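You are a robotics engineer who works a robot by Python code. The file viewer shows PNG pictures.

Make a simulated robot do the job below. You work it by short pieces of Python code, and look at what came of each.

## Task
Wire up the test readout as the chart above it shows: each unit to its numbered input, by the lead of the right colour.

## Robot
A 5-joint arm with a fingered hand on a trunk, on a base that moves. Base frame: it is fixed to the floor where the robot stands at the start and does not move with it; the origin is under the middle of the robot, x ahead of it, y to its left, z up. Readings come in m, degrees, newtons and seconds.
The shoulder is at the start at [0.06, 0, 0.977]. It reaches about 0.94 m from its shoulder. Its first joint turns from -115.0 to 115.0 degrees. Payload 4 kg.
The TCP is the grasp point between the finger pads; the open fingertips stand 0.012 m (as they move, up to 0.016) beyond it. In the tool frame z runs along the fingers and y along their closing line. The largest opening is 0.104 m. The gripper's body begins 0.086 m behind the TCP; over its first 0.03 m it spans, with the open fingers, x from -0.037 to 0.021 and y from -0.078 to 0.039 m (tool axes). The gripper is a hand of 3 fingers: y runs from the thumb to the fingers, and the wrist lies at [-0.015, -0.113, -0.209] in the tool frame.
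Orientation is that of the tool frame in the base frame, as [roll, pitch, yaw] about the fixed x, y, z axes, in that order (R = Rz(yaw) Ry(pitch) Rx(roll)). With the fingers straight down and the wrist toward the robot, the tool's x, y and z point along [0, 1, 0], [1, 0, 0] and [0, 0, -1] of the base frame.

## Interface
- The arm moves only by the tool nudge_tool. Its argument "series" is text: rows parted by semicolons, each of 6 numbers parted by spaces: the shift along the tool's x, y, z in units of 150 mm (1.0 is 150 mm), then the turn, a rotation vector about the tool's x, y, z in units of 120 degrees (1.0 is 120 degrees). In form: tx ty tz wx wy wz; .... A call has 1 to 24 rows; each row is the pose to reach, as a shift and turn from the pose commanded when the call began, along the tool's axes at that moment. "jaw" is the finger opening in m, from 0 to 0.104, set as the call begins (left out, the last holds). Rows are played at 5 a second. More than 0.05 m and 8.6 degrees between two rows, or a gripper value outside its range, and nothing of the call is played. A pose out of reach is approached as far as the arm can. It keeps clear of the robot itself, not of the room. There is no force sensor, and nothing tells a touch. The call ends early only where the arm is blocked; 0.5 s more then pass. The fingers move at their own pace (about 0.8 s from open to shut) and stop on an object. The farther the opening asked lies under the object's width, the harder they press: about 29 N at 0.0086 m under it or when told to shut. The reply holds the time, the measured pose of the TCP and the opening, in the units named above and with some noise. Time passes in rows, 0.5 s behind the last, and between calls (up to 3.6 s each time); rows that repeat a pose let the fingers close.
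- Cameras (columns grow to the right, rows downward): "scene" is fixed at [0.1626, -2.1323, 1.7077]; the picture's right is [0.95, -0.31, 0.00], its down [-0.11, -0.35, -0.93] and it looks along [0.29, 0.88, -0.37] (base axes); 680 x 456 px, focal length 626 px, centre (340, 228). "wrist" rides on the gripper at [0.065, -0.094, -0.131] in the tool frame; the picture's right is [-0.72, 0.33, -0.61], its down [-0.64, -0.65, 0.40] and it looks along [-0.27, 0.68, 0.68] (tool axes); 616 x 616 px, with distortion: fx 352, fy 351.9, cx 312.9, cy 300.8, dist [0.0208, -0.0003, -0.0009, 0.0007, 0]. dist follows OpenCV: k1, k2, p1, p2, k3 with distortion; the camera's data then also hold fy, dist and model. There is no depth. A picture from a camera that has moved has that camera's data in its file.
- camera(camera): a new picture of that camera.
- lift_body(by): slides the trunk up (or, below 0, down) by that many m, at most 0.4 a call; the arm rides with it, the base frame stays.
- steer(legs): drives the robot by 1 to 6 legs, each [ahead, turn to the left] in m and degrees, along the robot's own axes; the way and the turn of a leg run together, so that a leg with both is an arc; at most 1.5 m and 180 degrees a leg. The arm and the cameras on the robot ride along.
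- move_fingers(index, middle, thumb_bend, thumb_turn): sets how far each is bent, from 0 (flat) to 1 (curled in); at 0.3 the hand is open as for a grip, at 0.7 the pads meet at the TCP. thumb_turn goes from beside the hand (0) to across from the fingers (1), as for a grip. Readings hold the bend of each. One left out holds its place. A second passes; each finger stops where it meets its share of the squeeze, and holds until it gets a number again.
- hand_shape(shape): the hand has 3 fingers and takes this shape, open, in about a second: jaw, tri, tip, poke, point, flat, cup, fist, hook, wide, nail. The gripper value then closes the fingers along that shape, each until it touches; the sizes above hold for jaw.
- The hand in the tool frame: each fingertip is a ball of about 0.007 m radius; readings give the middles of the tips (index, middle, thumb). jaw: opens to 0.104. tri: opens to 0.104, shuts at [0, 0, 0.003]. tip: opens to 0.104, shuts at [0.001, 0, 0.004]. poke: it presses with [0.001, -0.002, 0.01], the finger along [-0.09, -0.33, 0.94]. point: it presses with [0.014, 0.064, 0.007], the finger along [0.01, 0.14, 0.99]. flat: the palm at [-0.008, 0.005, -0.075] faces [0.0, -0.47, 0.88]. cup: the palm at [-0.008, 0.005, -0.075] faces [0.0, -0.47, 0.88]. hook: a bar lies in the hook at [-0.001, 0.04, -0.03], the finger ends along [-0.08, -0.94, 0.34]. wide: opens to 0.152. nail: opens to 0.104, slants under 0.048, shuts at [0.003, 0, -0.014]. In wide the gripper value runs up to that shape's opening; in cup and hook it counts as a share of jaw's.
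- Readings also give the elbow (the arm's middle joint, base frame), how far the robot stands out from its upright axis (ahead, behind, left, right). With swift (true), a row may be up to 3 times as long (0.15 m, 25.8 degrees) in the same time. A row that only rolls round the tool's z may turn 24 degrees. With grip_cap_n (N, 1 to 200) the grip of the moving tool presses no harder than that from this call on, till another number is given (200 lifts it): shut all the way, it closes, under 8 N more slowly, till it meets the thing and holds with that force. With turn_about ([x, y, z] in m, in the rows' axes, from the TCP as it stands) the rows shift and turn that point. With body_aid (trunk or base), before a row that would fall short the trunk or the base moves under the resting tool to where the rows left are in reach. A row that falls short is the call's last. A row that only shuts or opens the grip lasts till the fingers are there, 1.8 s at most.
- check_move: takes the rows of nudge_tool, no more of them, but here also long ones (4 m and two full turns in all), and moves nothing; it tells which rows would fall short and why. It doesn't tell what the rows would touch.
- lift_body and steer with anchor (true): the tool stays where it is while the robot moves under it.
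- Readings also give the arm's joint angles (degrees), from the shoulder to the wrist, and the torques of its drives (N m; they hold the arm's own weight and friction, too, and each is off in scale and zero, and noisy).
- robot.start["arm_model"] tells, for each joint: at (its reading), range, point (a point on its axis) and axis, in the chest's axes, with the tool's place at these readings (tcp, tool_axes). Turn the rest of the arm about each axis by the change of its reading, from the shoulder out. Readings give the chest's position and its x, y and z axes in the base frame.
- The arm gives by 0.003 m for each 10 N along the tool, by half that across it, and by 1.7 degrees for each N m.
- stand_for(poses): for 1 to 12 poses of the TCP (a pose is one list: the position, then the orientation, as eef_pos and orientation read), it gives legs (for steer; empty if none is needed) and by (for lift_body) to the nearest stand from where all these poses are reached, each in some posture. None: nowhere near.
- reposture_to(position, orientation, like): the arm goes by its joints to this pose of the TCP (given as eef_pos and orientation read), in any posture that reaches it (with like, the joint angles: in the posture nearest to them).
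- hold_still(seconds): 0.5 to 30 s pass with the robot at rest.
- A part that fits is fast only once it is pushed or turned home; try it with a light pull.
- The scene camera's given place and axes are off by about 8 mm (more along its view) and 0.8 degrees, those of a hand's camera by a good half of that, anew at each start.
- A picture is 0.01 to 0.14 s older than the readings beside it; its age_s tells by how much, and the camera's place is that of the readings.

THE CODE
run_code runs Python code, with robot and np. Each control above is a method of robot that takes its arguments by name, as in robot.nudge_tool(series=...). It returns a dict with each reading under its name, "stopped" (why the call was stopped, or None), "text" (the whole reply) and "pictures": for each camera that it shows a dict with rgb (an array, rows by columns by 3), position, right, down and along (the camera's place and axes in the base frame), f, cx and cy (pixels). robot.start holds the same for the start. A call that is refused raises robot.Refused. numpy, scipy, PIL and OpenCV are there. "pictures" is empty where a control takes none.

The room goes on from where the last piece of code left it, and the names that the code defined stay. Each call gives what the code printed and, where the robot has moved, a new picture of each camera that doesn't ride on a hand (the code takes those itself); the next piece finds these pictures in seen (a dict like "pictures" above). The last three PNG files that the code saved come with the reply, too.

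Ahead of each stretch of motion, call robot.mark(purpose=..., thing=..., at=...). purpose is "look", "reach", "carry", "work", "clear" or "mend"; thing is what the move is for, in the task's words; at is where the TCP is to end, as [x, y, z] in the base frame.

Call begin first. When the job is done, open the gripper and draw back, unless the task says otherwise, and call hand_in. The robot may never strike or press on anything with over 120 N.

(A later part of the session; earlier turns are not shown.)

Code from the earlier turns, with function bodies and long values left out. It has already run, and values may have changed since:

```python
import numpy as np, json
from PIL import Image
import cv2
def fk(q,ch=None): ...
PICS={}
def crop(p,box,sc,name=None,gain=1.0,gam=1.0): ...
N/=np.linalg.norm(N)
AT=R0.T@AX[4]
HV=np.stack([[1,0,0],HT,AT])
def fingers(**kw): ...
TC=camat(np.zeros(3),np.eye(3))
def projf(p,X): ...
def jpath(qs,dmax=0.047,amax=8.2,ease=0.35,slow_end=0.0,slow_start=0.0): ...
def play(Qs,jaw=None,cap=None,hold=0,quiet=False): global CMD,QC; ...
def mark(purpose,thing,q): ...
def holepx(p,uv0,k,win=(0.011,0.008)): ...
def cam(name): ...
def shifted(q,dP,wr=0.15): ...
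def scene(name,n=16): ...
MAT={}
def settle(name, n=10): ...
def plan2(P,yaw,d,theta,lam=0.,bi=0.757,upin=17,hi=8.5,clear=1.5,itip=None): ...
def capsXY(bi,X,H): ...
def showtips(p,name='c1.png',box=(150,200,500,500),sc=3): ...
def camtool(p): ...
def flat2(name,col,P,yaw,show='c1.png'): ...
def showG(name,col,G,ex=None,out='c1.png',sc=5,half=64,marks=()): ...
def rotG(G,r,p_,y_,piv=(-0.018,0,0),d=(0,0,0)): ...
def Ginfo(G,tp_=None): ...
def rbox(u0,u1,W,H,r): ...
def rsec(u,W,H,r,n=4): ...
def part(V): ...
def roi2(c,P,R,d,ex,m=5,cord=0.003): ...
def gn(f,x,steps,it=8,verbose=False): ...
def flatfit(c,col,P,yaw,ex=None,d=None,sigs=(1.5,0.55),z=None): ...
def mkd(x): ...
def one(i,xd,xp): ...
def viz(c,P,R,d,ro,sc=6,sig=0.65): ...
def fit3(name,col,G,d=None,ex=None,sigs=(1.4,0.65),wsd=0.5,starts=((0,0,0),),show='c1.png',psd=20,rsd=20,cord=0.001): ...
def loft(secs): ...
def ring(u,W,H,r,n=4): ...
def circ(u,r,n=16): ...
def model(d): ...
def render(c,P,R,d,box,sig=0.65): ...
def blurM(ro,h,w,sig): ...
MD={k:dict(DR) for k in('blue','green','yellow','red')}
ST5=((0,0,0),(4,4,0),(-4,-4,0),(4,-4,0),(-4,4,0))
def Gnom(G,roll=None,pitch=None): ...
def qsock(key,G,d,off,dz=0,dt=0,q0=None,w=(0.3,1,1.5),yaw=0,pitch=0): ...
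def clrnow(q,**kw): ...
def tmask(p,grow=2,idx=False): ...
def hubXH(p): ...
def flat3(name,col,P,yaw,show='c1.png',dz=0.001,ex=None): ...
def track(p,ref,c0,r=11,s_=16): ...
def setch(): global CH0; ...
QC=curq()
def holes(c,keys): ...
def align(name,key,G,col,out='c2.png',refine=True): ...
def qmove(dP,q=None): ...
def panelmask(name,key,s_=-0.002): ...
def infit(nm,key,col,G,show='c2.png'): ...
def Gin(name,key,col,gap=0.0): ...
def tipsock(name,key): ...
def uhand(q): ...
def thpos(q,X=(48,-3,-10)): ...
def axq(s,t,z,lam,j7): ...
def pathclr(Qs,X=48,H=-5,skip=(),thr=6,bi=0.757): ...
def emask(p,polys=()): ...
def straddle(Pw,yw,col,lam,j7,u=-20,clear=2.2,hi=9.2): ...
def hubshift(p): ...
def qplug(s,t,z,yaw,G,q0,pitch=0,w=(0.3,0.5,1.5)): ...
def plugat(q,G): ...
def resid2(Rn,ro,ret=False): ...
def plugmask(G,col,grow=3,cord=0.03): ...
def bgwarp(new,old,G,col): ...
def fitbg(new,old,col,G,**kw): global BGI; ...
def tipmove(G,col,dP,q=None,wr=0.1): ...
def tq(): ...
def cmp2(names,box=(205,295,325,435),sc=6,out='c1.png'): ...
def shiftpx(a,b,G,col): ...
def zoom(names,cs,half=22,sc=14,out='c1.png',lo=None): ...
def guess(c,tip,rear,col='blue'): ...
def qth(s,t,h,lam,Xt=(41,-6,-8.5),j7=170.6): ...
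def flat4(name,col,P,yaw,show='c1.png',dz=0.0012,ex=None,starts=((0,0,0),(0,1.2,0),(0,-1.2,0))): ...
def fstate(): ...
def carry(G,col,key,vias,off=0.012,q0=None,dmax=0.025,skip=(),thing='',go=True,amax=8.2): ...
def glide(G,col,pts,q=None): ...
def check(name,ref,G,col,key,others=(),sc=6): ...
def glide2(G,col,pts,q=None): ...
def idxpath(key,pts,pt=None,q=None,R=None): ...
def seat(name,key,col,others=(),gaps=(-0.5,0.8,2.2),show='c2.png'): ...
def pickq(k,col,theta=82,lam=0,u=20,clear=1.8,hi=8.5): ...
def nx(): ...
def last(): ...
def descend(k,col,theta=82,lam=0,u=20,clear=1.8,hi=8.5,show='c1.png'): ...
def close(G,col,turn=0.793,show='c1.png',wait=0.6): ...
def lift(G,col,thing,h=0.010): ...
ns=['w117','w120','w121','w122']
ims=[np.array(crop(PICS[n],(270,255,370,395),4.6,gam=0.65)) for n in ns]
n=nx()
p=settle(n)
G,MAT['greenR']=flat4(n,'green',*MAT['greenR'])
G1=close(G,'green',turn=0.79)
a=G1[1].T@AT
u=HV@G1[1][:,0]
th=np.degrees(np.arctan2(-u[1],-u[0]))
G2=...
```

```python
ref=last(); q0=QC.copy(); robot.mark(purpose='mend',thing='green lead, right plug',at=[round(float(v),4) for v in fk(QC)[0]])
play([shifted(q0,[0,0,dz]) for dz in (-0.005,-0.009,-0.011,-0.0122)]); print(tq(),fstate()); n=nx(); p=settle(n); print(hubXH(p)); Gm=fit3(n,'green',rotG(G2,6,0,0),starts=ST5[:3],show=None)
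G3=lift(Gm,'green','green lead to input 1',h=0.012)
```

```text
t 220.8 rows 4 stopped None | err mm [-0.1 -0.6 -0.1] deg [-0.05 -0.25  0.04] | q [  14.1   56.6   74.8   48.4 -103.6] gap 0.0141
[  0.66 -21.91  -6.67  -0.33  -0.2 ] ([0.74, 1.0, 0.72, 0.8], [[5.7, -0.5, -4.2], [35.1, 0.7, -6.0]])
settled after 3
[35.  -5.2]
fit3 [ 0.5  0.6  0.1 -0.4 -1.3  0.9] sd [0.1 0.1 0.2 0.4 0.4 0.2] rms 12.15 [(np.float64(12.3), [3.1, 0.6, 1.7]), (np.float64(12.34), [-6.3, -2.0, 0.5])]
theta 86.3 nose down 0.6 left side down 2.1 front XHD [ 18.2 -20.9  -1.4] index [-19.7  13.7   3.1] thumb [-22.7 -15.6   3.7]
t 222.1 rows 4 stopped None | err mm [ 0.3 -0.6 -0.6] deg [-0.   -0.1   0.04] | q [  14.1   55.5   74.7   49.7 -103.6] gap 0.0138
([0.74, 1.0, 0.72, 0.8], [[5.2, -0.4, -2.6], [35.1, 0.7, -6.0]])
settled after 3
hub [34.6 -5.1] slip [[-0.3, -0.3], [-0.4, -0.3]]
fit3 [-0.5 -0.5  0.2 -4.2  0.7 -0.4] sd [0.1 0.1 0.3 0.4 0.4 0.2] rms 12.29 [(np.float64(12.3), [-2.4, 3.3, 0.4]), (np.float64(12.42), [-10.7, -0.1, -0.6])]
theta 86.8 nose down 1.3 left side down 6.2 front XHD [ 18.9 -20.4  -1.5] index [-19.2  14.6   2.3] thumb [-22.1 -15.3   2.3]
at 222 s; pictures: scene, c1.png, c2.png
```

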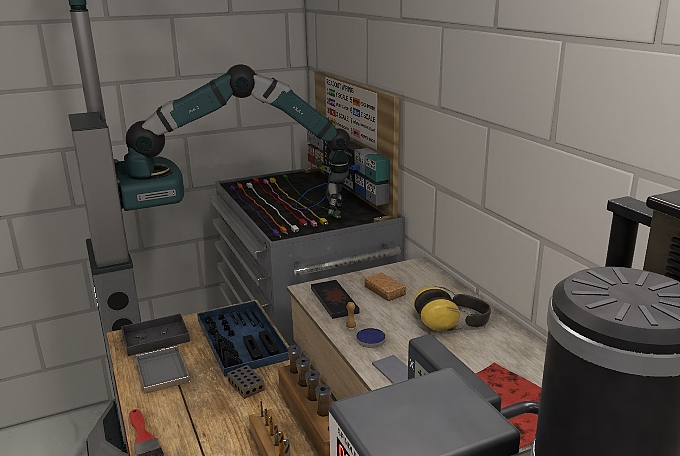

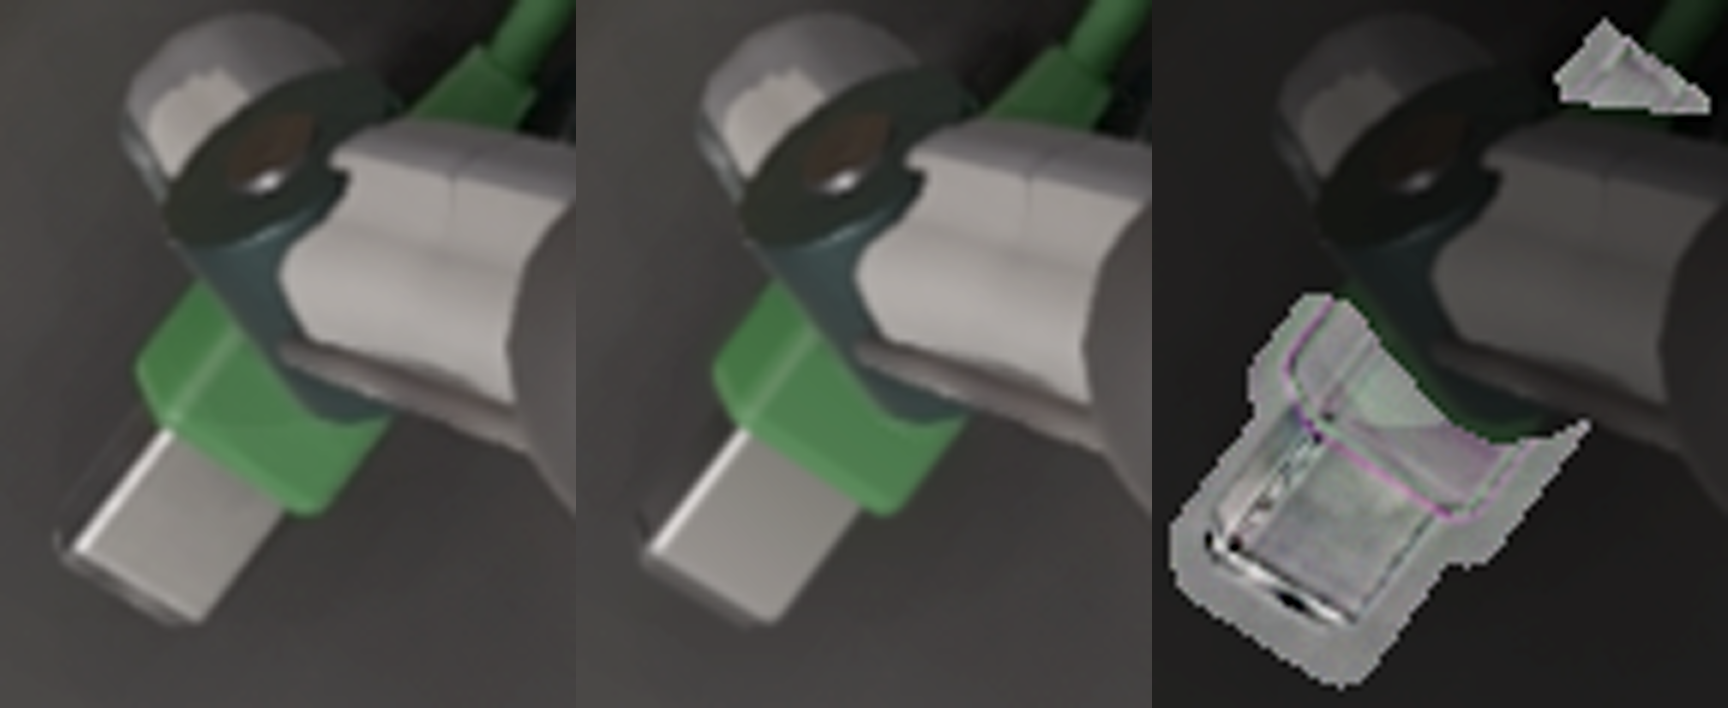

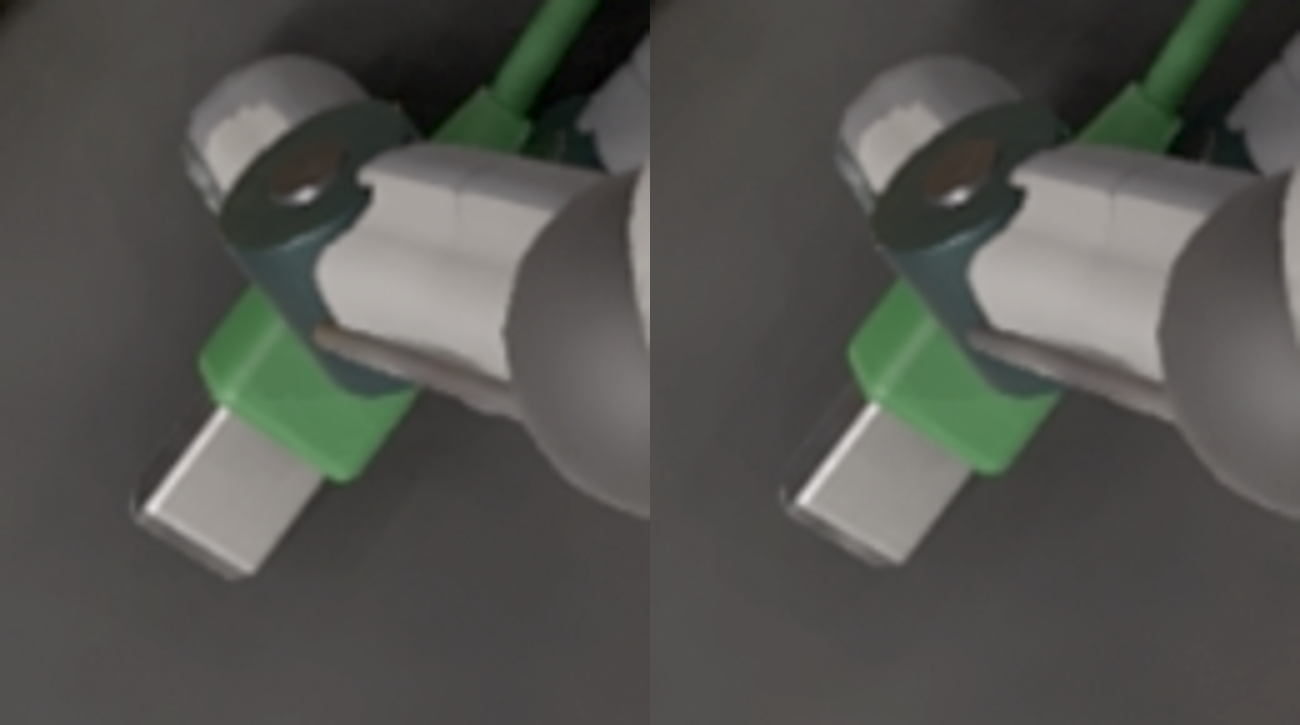

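```python
G3n=Gnom(G3,roll=6,pitch=0.5); ref=last()
carry(G3n,'green','i1',[(-0.114,-0.412,0.994,-84),(-0.19,-0.408,1.0,-88),(-0.262,-0.35,1.0,-90),(-0.268,-0.225,1.008,-86),(-0.20,-0.13,1.055,-65),(-0.09,-0.06,1.065,-25)],skip=('greenR',),thing='green lead to input 1',dmax=0.03)
n=nx(); p=settle(n); print(hubXH(p),shiftpx(ref,n,G3,'green')); holes(cam(n),['i1','i2','i3']); G4=fit3(n,'green',G3n,starts=ST5); e=align(n,'i1',G4,'green'); crop(p,(0,0,616,616),1.5,'c3.png',gam=0.7)
```

```text
(-0.114, -0.412, 0.994, -84) [  16.8   50.9   80.9   43.4 -109.4] [-1.6 -1.3 -0. ]
(-0.19, -0.408, 1.0, -88) [  18.8   41.    99.2   34.8 -107.5] [-1.3 -1.3 -0. ]
(-0.262, -0.35, 1.0, -90) [  14.8   31.4  118.2   24.9 -101.4] [-0.7 -0.9 -0. ]
(-0.268, -0.225, 1.008, -86) [ -1.9  27.3 123.5  23.1 -88.7] [0.  0.3 0. ]
(-0.2, -0.13, 1.055, -65) [-14.2  28.3 110.5  35.4 -97.4] [-0.3 -0.6 -0. ]
(-0.09, -0.06, 1.065, -25) [ -18.7   40.1   88.    49.3 -133. ] [-4.2 -1.4 -0. ]
i1 [ -17.8   51.4   73.3   54.6 -158.8] [-5.8 -0.2 -0. ]
26 [(0.6, 'flange', 'boot Z', 0)]
t 225.1 rows 13 stopped None | err mm [ 0.5 -0.6 -0.6] deg [-0.05  0.26 -0.03] | q [ -4.4  27.5 122.6  24.2 -89.2] gap 0.0137
t 228.1 rows 13 stopped None | err mm [ 0.6  0.1 -1.6] deg [-0.03  0.03  0.19] | q [ -17.8   51.5   73.2   54.6 -159. ] gap 0.0135
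([0.74, 1.0, 0.72, 0.8], [[5.2, -0.4, -2.6], [33.8, 0.2, -5.9]])
[34.7 -5.3] [[2.1, -0.6], [0.2, 0.7]]
i1 [215.5 418.1] [1.15 1.03] [ 0.6  0.4 12.9  8.4]
i2 [155.  381.3] [1.01 1.3 ] [0.6 0.7 7.2 8.4]
i3 [ 86.7 340. ] [1.05 1.27] [ 0.7  0.6 13.   8.6]
fit3 [-0.2  0.2 -0.3 -8.1  4.2  2.4] sd [0.1 0.1 0.3 0.3 0.4 0.2] rms 12.45 [(np.float64(12.46), [-2.1, 3.7, 2.5]), (np.float64(12.46), [-1.9, 3.6, 2.4]), (np.float64(12.47), [-1.9, 4.2, 2.5]), (np.float64(12.49), [-0.4, 5.1, 3.0])]
theta 84.7 nose down 5.0 left side down 14.0 front XHD [ 18.1 -20.1   0.1] index [-18.6  13.9   4.5] thumb [-22.1 -14.4   0.6]
tip - socket (s,t,z) mm [-11.4   1.5  -4.5] plug ypr [  2.2   4.4 -13.9]
at 228 s; pictures: scene, c1.png, c2.png, c3.png
```

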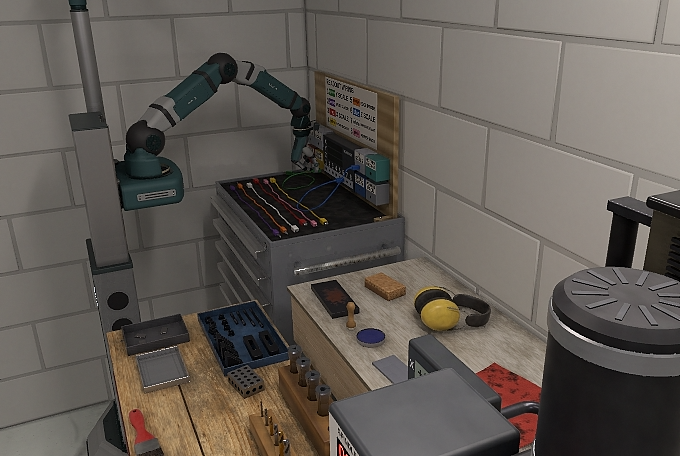

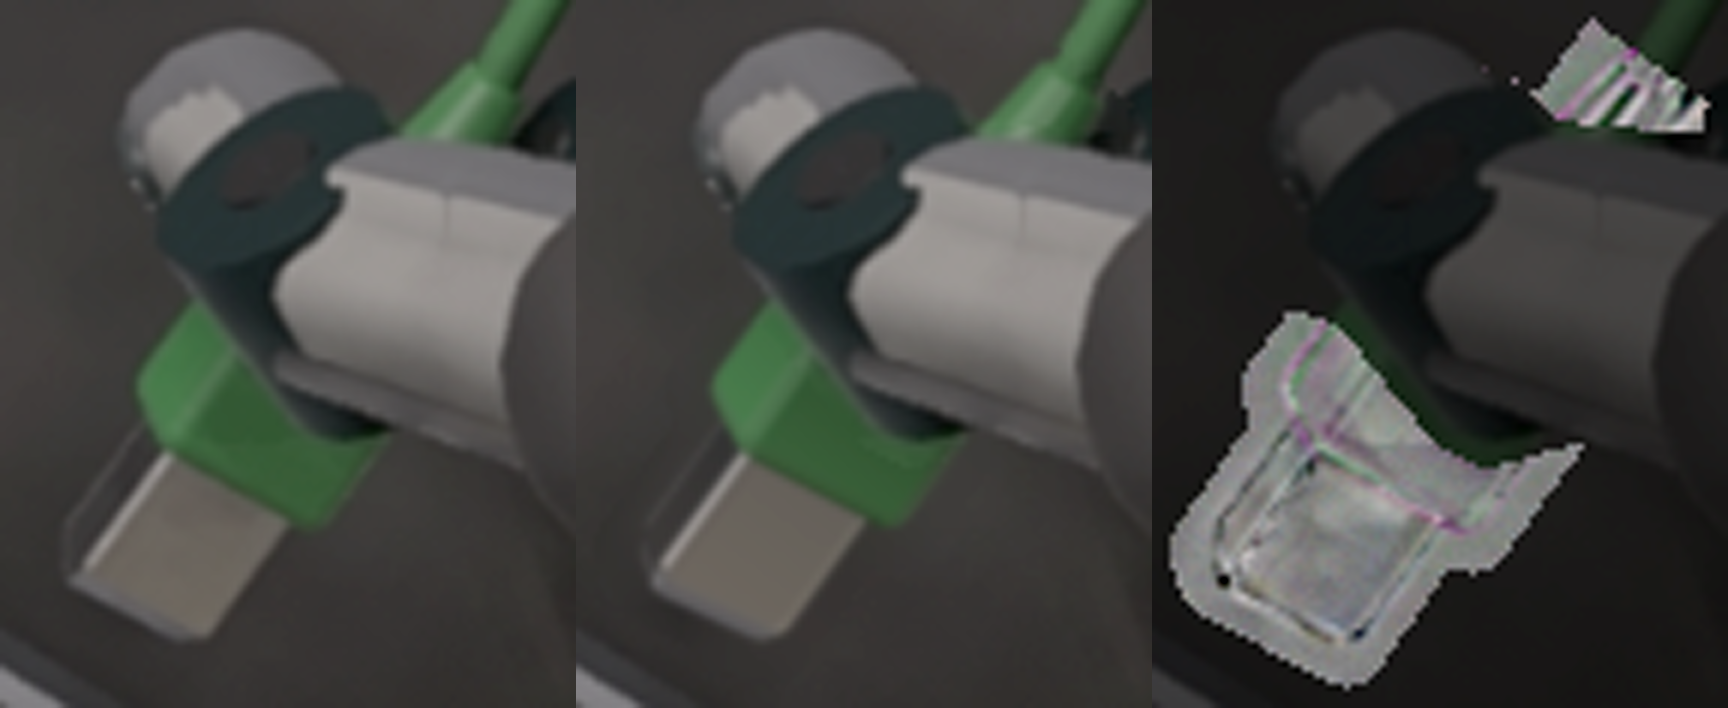

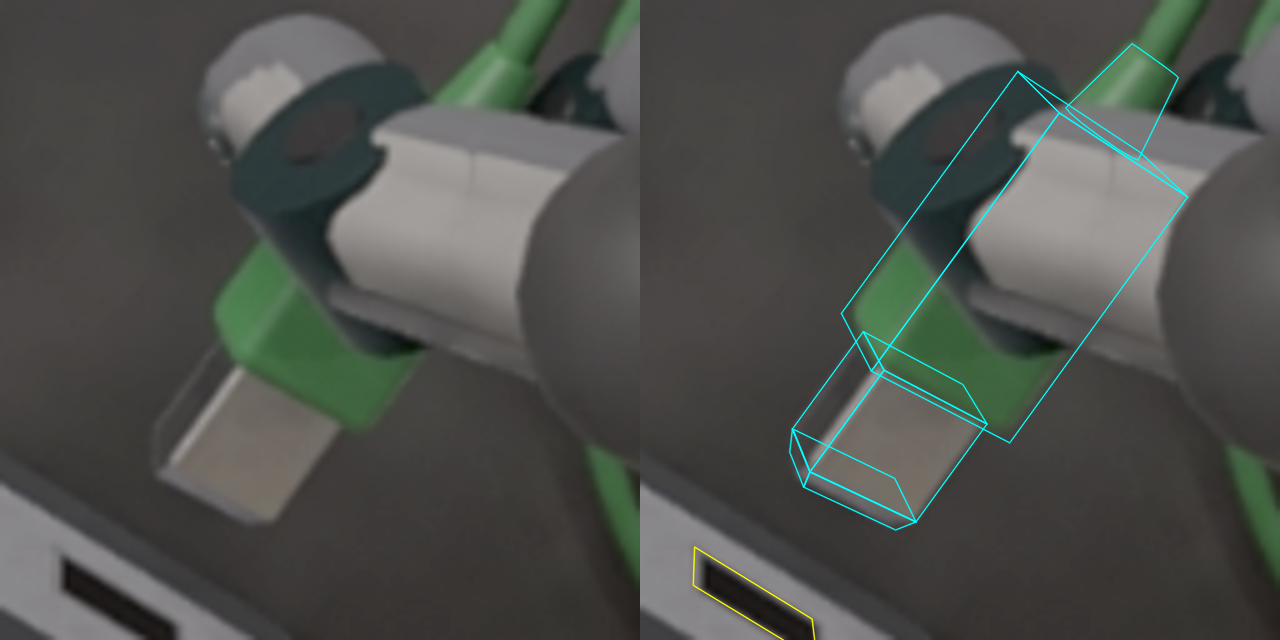

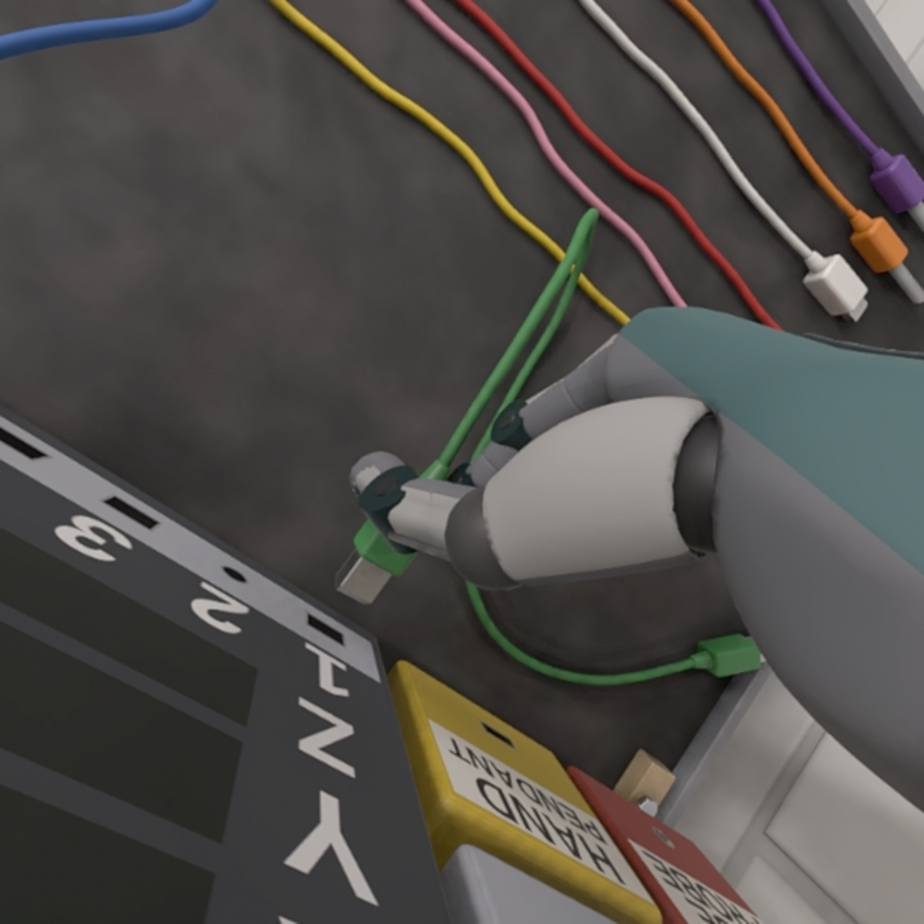

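```python
def rollscan(name,col,G,rolls,ex=None,wsd=0.4):
    c=dict(TC); c['rgb']=PICS[name]['rgb']; d=MD[col]; ex=tmask(PICS[name],1) if ex is None else ex; ro=roi2(c,*G,d,ex,m=5,cord=0.001); out=[]
    for r_ in rolls:
        G0=Gnom(G,roll=r_); po=lambda x:rotG(G0,0,x[3],x[4],d=x[:3])
        x,cost,sd=gn(lambda x:np.r_[resid2(render(c,*po(x),d,ro['box'],0.65),ro),x/np.array([4,4,wsd,20,20])*40],np.zeros(5),[.2,.2,.5,.8,.5],it=10); out.append((r_,cost,x,po(x)))
    m=min(o[1] for o in out)
    for r_,cost,x,_ in out: print(r_,round(cost-m),x.round(1))
    return out
o=rollscan(last(),'green',G4,range(2,18,2)); print(); o2=rollscan('w127','green',G3,range(0,14,2)); cmp2(['w126','w127',last()],box=(215,335,295,415),sc=7.5)
```

```text
2 48809 [0.  0.1 0.3 1.1 0.9]
4 25287 [0.  0.  0.2 0.6 0.7]
6 7600 [-0.  -0.1  0.2  0.   0.4]
8 2717 [-0.  -0.2  0.2 -0.5 -0.1]
10 19910 [-0.1 -0.2  0.1 -0.6 -0.5]
12 10639 [-0.1 -0.   0.2  0.1  0.3]
14 0 [0. 0. 0. 0. 0.]
16 9037 [ 0.1  0.2 -0.3 -0.5 -0.7]

0 43112 [-0.   0.3  0.1  1.4  0.9]
2 22332 [ 0.   0.2 -0.   1.2  0.8]
4 6361 [-0.   0.1  0.1  0.8  0.5]
6 0 [-0.   0.  -0.  -0.2 -0.1]
8 9684 [-0.  -0.  -0.1  0.1 -0.1]
10 33814 [ 0.1  0.2 -0.1  1.8  0.8]
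12 21429 [ 0.1  0.2 -0.2  0.8  0.3]
at 228 s; pictures: c1.png
```

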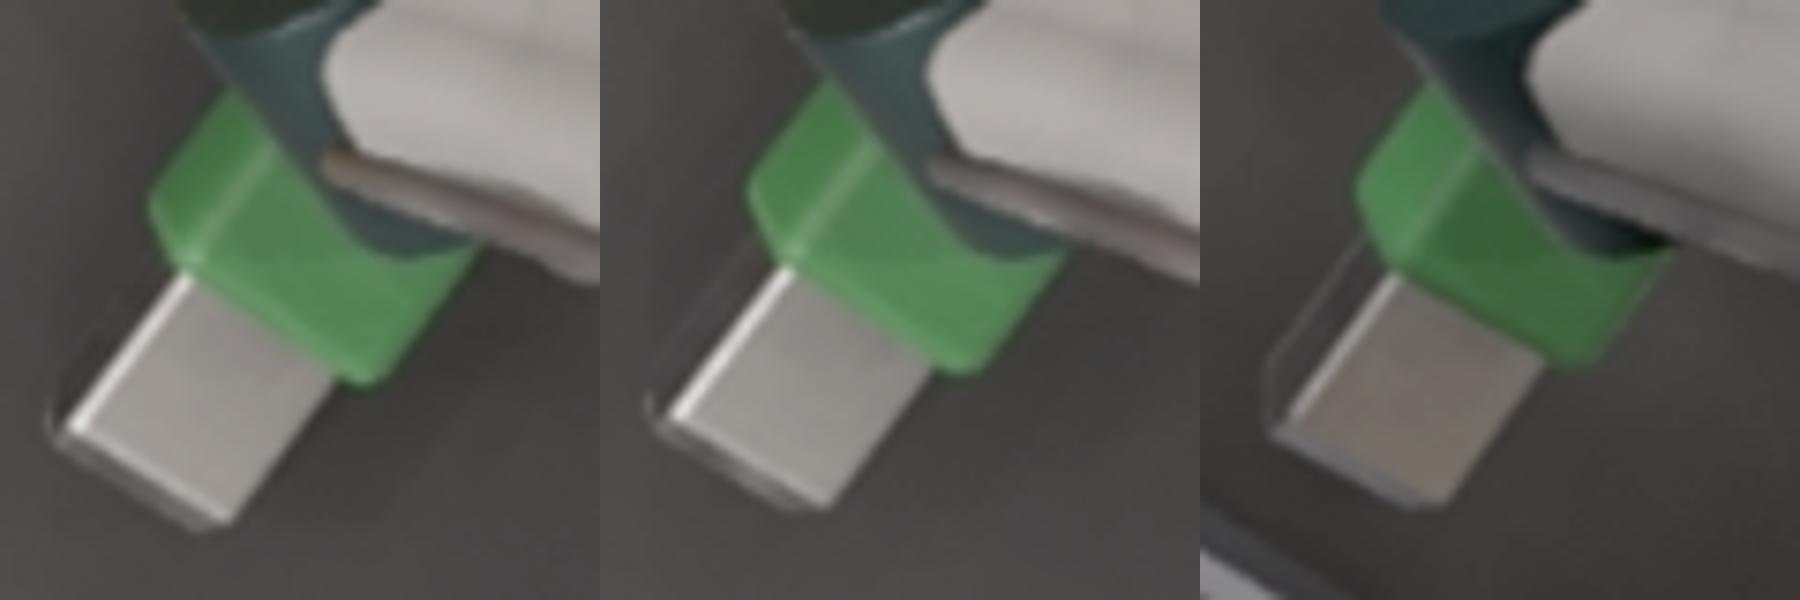

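```python
import inspect
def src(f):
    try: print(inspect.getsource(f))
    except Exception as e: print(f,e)
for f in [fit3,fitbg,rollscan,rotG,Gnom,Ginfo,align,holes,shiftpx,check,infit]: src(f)
```

```text
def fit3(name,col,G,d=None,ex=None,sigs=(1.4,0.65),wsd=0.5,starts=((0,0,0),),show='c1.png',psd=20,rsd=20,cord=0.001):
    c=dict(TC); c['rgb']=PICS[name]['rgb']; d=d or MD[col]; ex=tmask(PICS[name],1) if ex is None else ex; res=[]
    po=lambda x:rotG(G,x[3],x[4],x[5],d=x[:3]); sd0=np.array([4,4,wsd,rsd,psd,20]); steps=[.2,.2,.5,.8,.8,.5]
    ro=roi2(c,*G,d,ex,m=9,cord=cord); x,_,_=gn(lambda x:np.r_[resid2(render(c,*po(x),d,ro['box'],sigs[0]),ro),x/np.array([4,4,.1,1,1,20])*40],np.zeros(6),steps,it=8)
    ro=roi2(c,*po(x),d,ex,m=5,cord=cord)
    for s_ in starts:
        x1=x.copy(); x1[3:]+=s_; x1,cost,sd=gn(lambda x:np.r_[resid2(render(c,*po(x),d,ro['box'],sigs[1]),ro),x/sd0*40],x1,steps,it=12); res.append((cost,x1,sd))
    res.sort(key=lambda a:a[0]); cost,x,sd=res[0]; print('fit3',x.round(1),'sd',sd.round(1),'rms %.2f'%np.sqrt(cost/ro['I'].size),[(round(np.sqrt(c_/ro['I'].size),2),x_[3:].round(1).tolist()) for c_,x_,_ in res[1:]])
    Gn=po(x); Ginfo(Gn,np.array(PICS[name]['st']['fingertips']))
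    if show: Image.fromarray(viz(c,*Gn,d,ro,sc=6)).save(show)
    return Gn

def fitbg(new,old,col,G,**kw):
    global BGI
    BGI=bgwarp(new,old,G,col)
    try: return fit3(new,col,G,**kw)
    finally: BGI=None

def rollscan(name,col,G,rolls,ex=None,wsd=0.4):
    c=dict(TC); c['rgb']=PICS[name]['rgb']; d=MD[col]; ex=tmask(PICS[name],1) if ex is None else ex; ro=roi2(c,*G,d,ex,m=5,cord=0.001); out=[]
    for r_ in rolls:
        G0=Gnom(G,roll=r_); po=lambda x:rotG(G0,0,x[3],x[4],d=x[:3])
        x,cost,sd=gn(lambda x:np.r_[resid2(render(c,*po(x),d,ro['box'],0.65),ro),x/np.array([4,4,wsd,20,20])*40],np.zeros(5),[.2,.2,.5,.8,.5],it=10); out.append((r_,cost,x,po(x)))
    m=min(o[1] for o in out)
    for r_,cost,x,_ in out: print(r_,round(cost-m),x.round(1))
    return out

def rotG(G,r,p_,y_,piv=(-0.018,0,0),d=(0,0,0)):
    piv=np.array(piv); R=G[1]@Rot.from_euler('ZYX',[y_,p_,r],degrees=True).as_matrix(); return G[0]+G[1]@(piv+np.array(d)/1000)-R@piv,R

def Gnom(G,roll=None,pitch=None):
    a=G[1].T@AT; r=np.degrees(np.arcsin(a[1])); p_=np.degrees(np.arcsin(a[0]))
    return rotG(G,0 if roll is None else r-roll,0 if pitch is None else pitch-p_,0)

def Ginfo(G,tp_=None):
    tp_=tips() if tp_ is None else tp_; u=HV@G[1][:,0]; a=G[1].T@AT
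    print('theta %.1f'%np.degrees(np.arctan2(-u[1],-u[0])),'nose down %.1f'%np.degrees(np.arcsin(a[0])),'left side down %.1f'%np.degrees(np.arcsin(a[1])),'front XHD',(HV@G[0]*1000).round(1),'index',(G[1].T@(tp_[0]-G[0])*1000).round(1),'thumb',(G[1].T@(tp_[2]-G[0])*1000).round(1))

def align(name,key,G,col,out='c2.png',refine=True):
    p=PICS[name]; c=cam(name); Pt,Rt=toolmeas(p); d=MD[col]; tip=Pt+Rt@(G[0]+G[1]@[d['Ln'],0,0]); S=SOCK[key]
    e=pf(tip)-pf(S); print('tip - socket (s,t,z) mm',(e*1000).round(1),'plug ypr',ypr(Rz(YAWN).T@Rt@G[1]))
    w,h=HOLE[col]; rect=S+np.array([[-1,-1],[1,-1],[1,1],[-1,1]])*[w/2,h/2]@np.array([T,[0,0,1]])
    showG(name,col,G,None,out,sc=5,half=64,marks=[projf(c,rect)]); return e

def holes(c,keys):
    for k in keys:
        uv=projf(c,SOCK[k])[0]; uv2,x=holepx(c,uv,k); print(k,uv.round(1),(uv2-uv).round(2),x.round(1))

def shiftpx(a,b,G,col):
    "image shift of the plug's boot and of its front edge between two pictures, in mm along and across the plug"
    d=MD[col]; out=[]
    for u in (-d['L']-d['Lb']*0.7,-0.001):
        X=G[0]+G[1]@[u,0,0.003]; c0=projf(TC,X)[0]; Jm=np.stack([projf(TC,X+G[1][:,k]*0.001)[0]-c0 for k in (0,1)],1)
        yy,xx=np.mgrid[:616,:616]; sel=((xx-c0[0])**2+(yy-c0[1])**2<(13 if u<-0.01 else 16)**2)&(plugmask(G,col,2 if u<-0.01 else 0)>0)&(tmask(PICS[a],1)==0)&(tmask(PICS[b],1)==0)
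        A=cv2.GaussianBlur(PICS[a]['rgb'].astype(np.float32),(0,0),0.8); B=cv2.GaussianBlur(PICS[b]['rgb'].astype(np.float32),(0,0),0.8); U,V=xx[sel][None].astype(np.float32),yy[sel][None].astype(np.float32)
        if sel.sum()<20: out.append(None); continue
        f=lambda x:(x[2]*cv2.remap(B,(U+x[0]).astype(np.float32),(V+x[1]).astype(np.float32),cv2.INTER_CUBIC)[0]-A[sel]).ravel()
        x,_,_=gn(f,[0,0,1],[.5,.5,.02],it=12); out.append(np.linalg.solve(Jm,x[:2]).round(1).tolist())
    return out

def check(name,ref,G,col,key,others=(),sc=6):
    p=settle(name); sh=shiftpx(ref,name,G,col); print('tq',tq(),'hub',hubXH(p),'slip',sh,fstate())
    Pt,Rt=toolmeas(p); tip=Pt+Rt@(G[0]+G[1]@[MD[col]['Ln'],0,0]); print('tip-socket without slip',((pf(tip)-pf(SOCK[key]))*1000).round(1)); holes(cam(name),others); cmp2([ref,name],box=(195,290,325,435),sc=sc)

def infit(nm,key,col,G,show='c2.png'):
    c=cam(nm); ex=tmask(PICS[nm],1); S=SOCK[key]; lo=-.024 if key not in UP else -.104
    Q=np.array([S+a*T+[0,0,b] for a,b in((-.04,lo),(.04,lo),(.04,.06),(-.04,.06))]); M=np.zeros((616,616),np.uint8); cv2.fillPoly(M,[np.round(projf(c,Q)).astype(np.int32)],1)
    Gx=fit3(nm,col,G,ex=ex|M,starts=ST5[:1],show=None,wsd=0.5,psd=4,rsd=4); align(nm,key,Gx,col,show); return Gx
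at 228 s; pictures: none, as the robot has not moved
```

```python
crop(PICS[last()],(0,0,616,616),1.6,'c1.png',gam=0.7)
sc_=scene('sX1'); crop(sc_,(280,120,600,330),4,'c2.png',gam=0.8)
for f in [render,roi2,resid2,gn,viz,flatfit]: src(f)
```

```text
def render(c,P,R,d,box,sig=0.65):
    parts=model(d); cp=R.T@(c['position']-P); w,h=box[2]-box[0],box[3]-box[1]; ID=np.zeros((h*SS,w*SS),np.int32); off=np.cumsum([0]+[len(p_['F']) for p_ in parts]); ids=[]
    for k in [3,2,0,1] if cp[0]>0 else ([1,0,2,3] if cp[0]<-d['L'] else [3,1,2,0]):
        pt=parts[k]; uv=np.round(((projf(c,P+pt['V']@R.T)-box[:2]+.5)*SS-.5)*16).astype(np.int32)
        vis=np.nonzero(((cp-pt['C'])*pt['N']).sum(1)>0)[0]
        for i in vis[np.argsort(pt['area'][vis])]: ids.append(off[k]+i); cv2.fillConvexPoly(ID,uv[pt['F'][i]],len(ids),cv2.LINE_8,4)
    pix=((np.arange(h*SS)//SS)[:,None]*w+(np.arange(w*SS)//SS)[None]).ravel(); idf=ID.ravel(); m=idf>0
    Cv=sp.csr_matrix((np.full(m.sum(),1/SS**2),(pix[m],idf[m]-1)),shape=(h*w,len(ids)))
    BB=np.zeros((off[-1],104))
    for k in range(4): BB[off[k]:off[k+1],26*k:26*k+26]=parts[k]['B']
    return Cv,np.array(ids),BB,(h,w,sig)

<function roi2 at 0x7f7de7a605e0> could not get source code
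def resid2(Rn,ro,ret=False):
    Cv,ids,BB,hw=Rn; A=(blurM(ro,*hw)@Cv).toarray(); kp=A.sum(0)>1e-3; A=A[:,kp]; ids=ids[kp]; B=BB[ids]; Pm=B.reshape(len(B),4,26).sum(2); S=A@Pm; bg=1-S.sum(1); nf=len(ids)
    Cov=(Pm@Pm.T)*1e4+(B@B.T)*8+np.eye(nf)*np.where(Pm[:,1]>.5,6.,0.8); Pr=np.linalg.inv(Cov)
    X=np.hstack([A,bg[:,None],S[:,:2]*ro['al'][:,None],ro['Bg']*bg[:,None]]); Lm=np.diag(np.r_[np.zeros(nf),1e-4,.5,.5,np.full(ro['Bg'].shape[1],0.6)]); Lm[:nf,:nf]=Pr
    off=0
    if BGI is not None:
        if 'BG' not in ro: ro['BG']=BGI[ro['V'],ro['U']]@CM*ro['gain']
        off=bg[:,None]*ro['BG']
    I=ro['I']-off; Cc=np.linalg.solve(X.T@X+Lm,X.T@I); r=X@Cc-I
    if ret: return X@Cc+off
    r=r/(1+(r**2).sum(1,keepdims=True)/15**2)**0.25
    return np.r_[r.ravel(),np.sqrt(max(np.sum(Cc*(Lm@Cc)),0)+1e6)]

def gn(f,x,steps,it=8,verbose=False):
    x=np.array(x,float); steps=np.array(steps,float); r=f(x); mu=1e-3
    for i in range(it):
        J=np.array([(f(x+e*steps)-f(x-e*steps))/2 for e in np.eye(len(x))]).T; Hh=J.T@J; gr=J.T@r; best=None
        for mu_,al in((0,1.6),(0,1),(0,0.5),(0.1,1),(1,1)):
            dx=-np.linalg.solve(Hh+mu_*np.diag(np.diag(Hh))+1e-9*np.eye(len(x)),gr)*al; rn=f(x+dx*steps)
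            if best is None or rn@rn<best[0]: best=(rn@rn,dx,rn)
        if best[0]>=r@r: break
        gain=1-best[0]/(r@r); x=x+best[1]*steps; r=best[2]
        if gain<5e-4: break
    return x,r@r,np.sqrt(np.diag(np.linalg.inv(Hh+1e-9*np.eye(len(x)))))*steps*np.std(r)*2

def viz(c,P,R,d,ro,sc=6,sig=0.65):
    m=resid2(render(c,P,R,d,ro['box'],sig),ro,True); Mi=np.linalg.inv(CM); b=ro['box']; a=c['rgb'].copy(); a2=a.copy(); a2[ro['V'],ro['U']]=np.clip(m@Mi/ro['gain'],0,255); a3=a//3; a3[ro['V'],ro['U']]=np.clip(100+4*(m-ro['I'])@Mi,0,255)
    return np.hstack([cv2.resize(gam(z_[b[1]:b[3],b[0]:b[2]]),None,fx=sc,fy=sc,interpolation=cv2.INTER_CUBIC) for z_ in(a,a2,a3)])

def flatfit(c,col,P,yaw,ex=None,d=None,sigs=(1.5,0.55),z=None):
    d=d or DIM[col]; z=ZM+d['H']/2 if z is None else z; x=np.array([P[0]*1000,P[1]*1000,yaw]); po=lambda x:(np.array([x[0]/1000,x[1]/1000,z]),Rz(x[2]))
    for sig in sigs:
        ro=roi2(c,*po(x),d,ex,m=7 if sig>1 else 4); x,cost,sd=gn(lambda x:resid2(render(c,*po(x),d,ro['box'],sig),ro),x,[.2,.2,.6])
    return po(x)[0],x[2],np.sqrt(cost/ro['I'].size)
at 228 s; pictures: c1.png, c2.png
```

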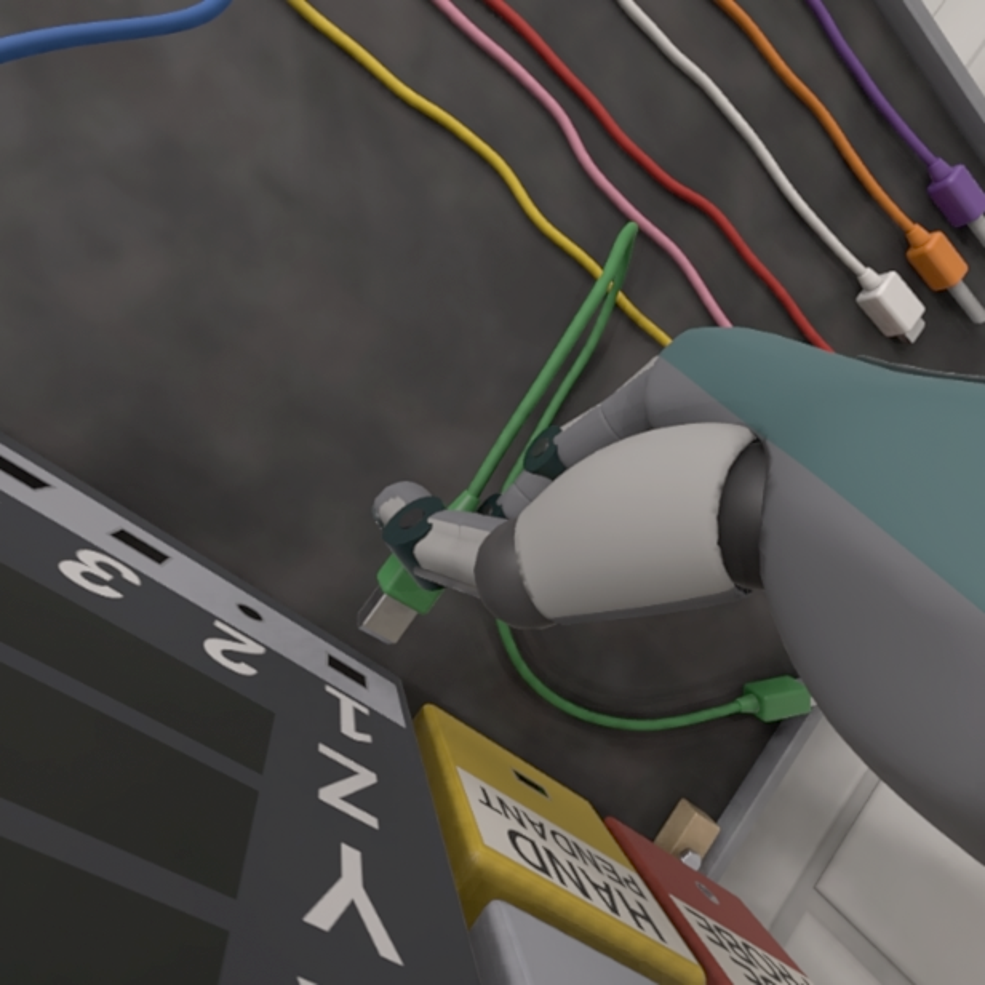

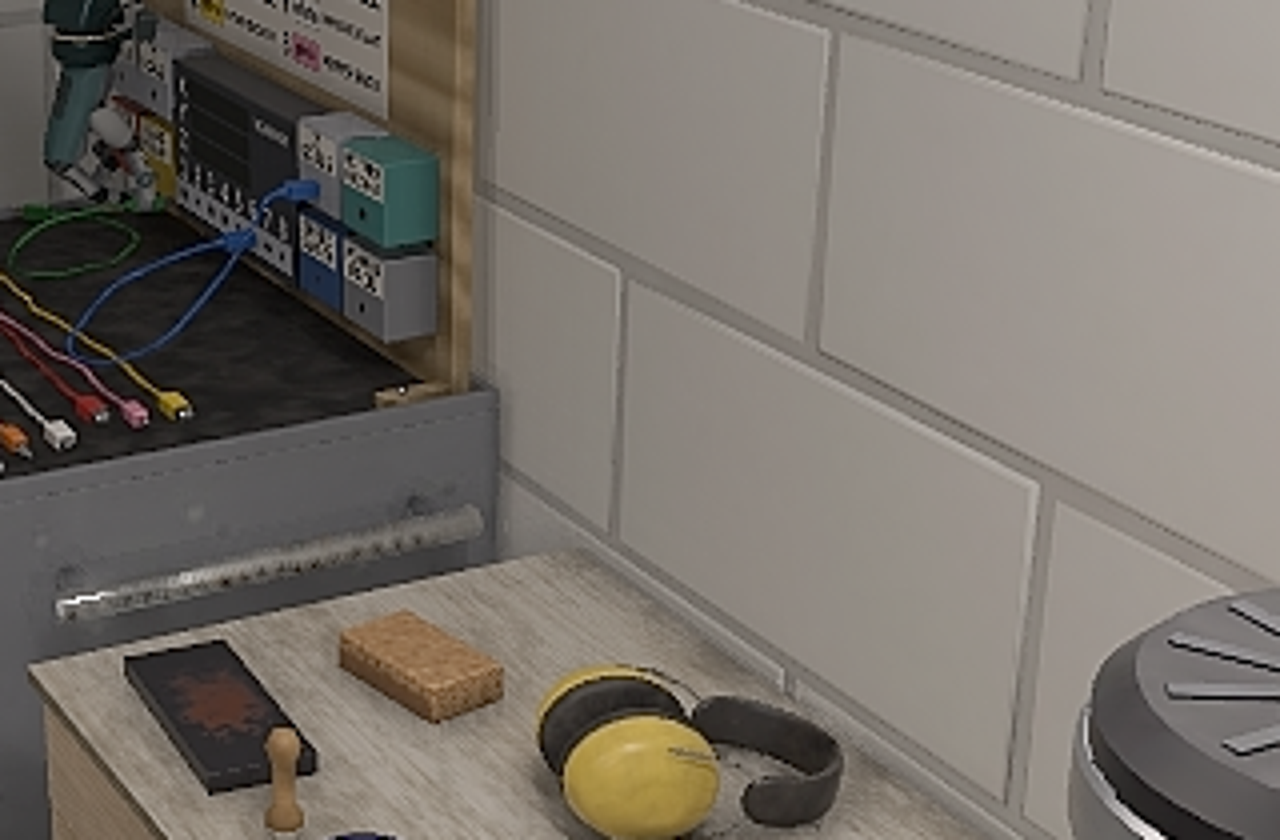

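```python
MAT.pop('greenR',None)
Ginfo(G4); G=Gnom(G4,roll=8.5); Ginfo(G)
print(plugat(QC,G4),plugat(QC,G))
for w in [(0.3,1,1.5),(1,1,1),(1,1,0.5)]:
    q,e=qsock('i1',G,MD['green'],0.005,w=w); print(w,q.round(1),e,pathclr([q],34,-4,thr=8))
print(QC.round(1)); align(last(),'i1',G,'green'); holes(cam(last()),['i1','i2','i3','HND'])
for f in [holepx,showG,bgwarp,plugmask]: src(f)
```

```text
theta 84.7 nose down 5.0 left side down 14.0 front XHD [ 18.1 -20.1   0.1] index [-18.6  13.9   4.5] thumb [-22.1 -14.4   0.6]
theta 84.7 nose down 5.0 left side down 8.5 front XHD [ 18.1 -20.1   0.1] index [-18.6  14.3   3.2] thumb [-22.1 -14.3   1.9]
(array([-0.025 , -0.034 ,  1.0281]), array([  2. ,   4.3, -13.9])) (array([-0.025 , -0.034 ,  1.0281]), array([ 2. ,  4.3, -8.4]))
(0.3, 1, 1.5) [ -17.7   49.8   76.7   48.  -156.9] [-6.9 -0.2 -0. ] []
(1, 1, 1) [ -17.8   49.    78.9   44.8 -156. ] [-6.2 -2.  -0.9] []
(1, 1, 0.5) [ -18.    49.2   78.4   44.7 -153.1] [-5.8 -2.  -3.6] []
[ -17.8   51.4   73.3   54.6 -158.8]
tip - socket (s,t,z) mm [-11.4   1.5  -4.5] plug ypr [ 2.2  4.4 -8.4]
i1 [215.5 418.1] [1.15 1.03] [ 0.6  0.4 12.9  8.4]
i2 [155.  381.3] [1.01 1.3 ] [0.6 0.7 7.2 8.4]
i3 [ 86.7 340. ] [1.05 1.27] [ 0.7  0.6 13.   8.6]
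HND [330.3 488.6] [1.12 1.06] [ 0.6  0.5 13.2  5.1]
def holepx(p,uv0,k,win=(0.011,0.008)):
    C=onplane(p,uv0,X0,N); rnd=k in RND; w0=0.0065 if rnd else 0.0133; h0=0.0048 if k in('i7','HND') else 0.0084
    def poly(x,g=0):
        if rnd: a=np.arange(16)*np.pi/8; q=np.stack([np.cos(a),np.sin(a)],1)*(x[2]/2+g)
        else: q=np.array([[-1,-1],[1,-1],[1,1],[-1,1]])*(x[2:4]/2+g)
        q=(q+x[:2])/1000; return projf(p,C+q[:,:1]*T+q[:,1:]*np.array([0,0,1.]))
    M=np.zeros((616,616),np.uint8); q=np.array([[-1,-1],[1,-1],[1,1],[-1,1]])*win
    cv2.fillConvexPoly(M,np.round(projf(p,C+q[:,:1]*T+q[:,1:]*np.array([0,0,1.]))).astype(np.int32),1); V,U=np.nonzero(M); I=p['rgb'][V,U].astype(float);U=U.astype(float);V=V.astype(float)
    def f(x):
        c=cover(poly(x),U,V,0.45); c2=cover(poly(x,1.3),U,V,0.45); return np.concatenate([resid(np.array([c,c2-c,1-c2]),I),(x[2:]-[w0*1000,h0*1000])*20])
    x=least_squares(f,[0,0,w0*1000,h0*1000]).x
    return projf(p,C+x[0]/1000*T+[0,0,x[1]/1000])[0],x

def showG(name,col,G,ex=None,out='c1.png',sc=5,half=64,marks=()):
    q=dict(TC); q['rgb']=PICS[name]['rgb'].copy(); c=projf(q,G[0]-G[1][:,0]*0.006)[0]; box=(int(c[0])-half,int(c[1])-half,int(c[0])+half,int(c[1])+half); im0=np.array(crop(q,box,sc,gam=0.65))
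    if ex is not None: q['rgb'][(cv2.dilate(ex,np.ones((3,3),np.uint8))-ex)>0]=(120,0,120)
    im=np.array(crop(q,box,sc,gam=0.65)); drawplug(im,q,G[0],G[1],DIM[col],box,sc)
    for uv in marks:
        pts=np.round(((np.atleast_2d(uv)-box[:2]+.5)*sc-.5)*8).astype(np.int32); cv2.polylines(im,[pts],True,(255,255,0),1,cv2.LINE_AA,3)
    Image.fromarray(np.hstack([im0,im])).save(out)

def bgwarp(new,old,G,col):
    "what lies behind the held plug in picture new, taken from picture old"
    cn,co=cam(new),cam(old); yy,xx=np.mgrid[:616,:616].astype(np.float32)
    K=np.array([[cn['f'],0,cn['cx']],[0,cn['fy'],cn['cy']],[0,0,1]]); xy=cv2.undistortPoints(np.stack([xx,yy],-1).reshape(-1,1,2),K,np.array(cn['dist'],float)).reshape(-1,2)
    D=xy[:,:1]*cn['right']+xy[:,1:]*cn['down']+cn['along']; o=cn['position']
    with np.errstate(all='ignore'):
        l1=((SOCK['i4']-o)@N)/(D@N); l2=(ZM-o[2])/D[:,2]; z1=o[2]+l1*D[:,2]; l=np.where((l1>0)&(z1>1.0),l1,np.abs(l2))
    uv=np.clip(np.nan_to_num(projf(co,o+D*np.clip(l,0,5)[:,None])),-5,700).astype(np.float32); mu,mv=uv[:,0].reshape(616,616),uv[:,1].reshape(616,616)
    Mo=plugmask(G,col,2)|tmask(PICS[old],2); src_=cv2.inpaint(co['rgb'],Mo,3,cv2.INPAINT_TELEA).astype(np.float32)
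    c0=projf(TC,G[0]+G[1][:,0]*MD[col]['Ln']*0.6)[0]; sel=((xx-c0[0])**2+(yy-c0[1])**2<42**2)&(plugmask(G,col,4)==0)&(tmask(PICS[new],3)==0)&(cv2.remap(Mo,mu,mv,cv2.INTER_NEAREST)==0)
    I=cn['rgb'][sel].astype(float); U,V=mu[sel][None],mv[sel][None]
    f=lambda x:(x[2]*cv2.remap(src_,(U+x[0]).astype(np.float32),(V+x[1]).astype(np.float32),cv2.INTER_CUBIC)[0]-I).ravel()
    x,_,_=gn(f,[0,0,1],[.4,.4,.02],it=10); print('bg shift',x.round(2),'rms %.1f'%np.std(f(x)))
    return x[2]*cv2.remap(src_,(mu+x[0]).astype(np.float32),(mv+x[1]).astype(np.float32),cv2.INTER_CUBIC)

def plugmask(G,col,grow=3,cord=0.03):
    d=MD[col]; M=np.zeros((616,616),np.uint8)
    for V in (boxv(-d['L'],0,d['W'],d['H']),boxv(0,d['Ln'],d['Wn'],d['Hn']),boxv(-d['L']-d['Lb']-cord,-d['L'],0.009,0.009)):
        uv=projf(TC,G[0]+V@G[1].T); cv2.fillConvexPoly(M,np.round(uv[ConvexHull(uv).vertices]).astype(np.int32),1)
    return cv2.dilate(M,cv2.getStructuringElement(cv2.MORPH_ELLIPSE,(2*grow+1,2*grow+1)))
at 228 s; pictures: c2.png
```

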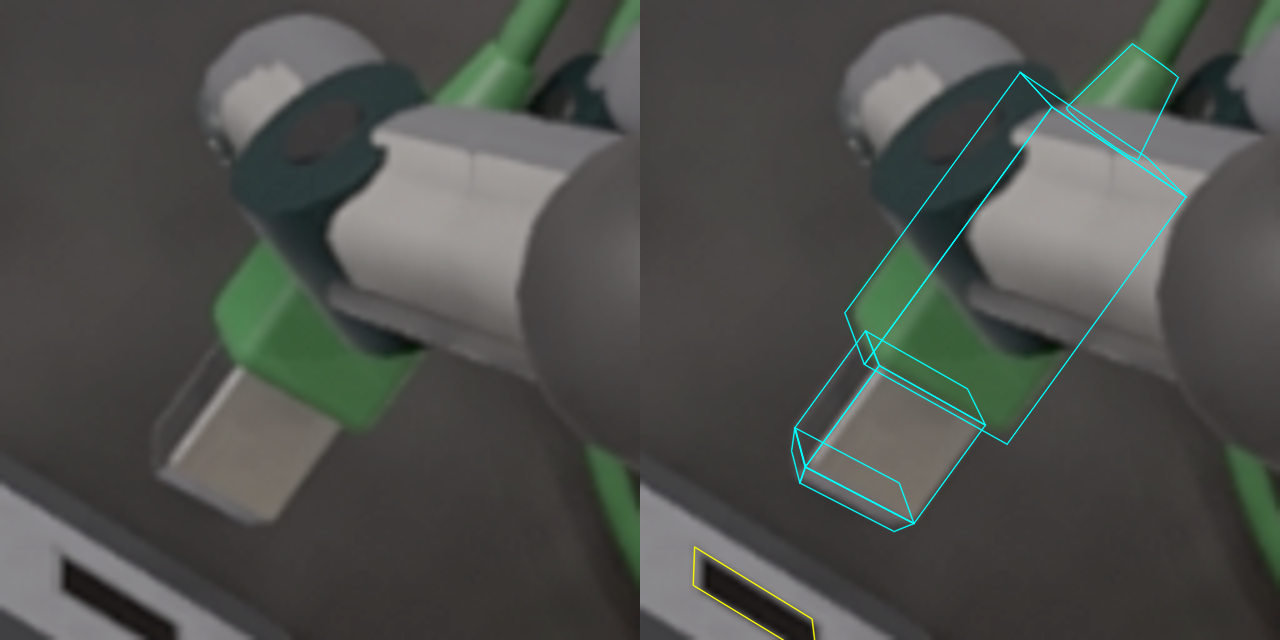

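```python
q,e=qsock('i1',G,MD['green'],0.004,dt=0.0006,dz=0.0004,w=(0.5,1,1.3)); print(q.round(1),e)
mark('carry','green lead plug to input 1',q); ref=last()
play(jpath([QC,q],dmax=0.005)); n=nx(); p=settle(n); print(fstate(),tq(),hubXH(p),shiftpx(ref,n,G,'green'))
G5=infit(n,'i1','green',G); holes(cam(n),['i2','i3','HND'])
```

```text
[ -17.7   49.8   76.8   47.6 -156.7] [-6.8 -0.5 -0.1]
t 229.1 rows 3 stopped None | err mm [ 0.5 -0.9 -1. ] deg [-0.06  0.11 -0.11] | q [ -17.7   49.9   76.6   47.8 -156.7] gap 0.0135
settled after 9
([0.74, 1.0, 0.72, 0.8], [[5.2, -0.4, -2.6], [33.8, 0.2, -5.9]]) [  1.51 -22.21  -7.3   -0.32  -0.25] [34.7 -5.3] [[0.0, 0.1], [-0.0, -0.0]]
fit3 [-0.  -0.2  0.1 -0.8 -1.3 -0.7] sd [0.1 0.1 0.3 0.4 0.8 0.4] rms 14.45 []
theta 85.2 nose down 3.6 left side down 9.4 front XHD [ 18.3 -20.2  -0.5] index [-18.7  14.4   3.3] thumb [-21.8 -14.2   1.7]
tip - socket (s,t,z) mm [-3.6 -0.2  0.4] plug ypr [-0.8 -1.8 -7.6]
i2 [168.6 368.4] [1.04 1.89] [0.7 1.3 7.2 8.4]
i3 [100.6 330.6] [0.99 1.8 ] [ 0.8  1.2 13.   8.6]
HND [340.5 464.9] [1.14 1.62] [ 0.3  1.2 13.2  5.1]
at 229 s; pictures: scene, c2.png
```

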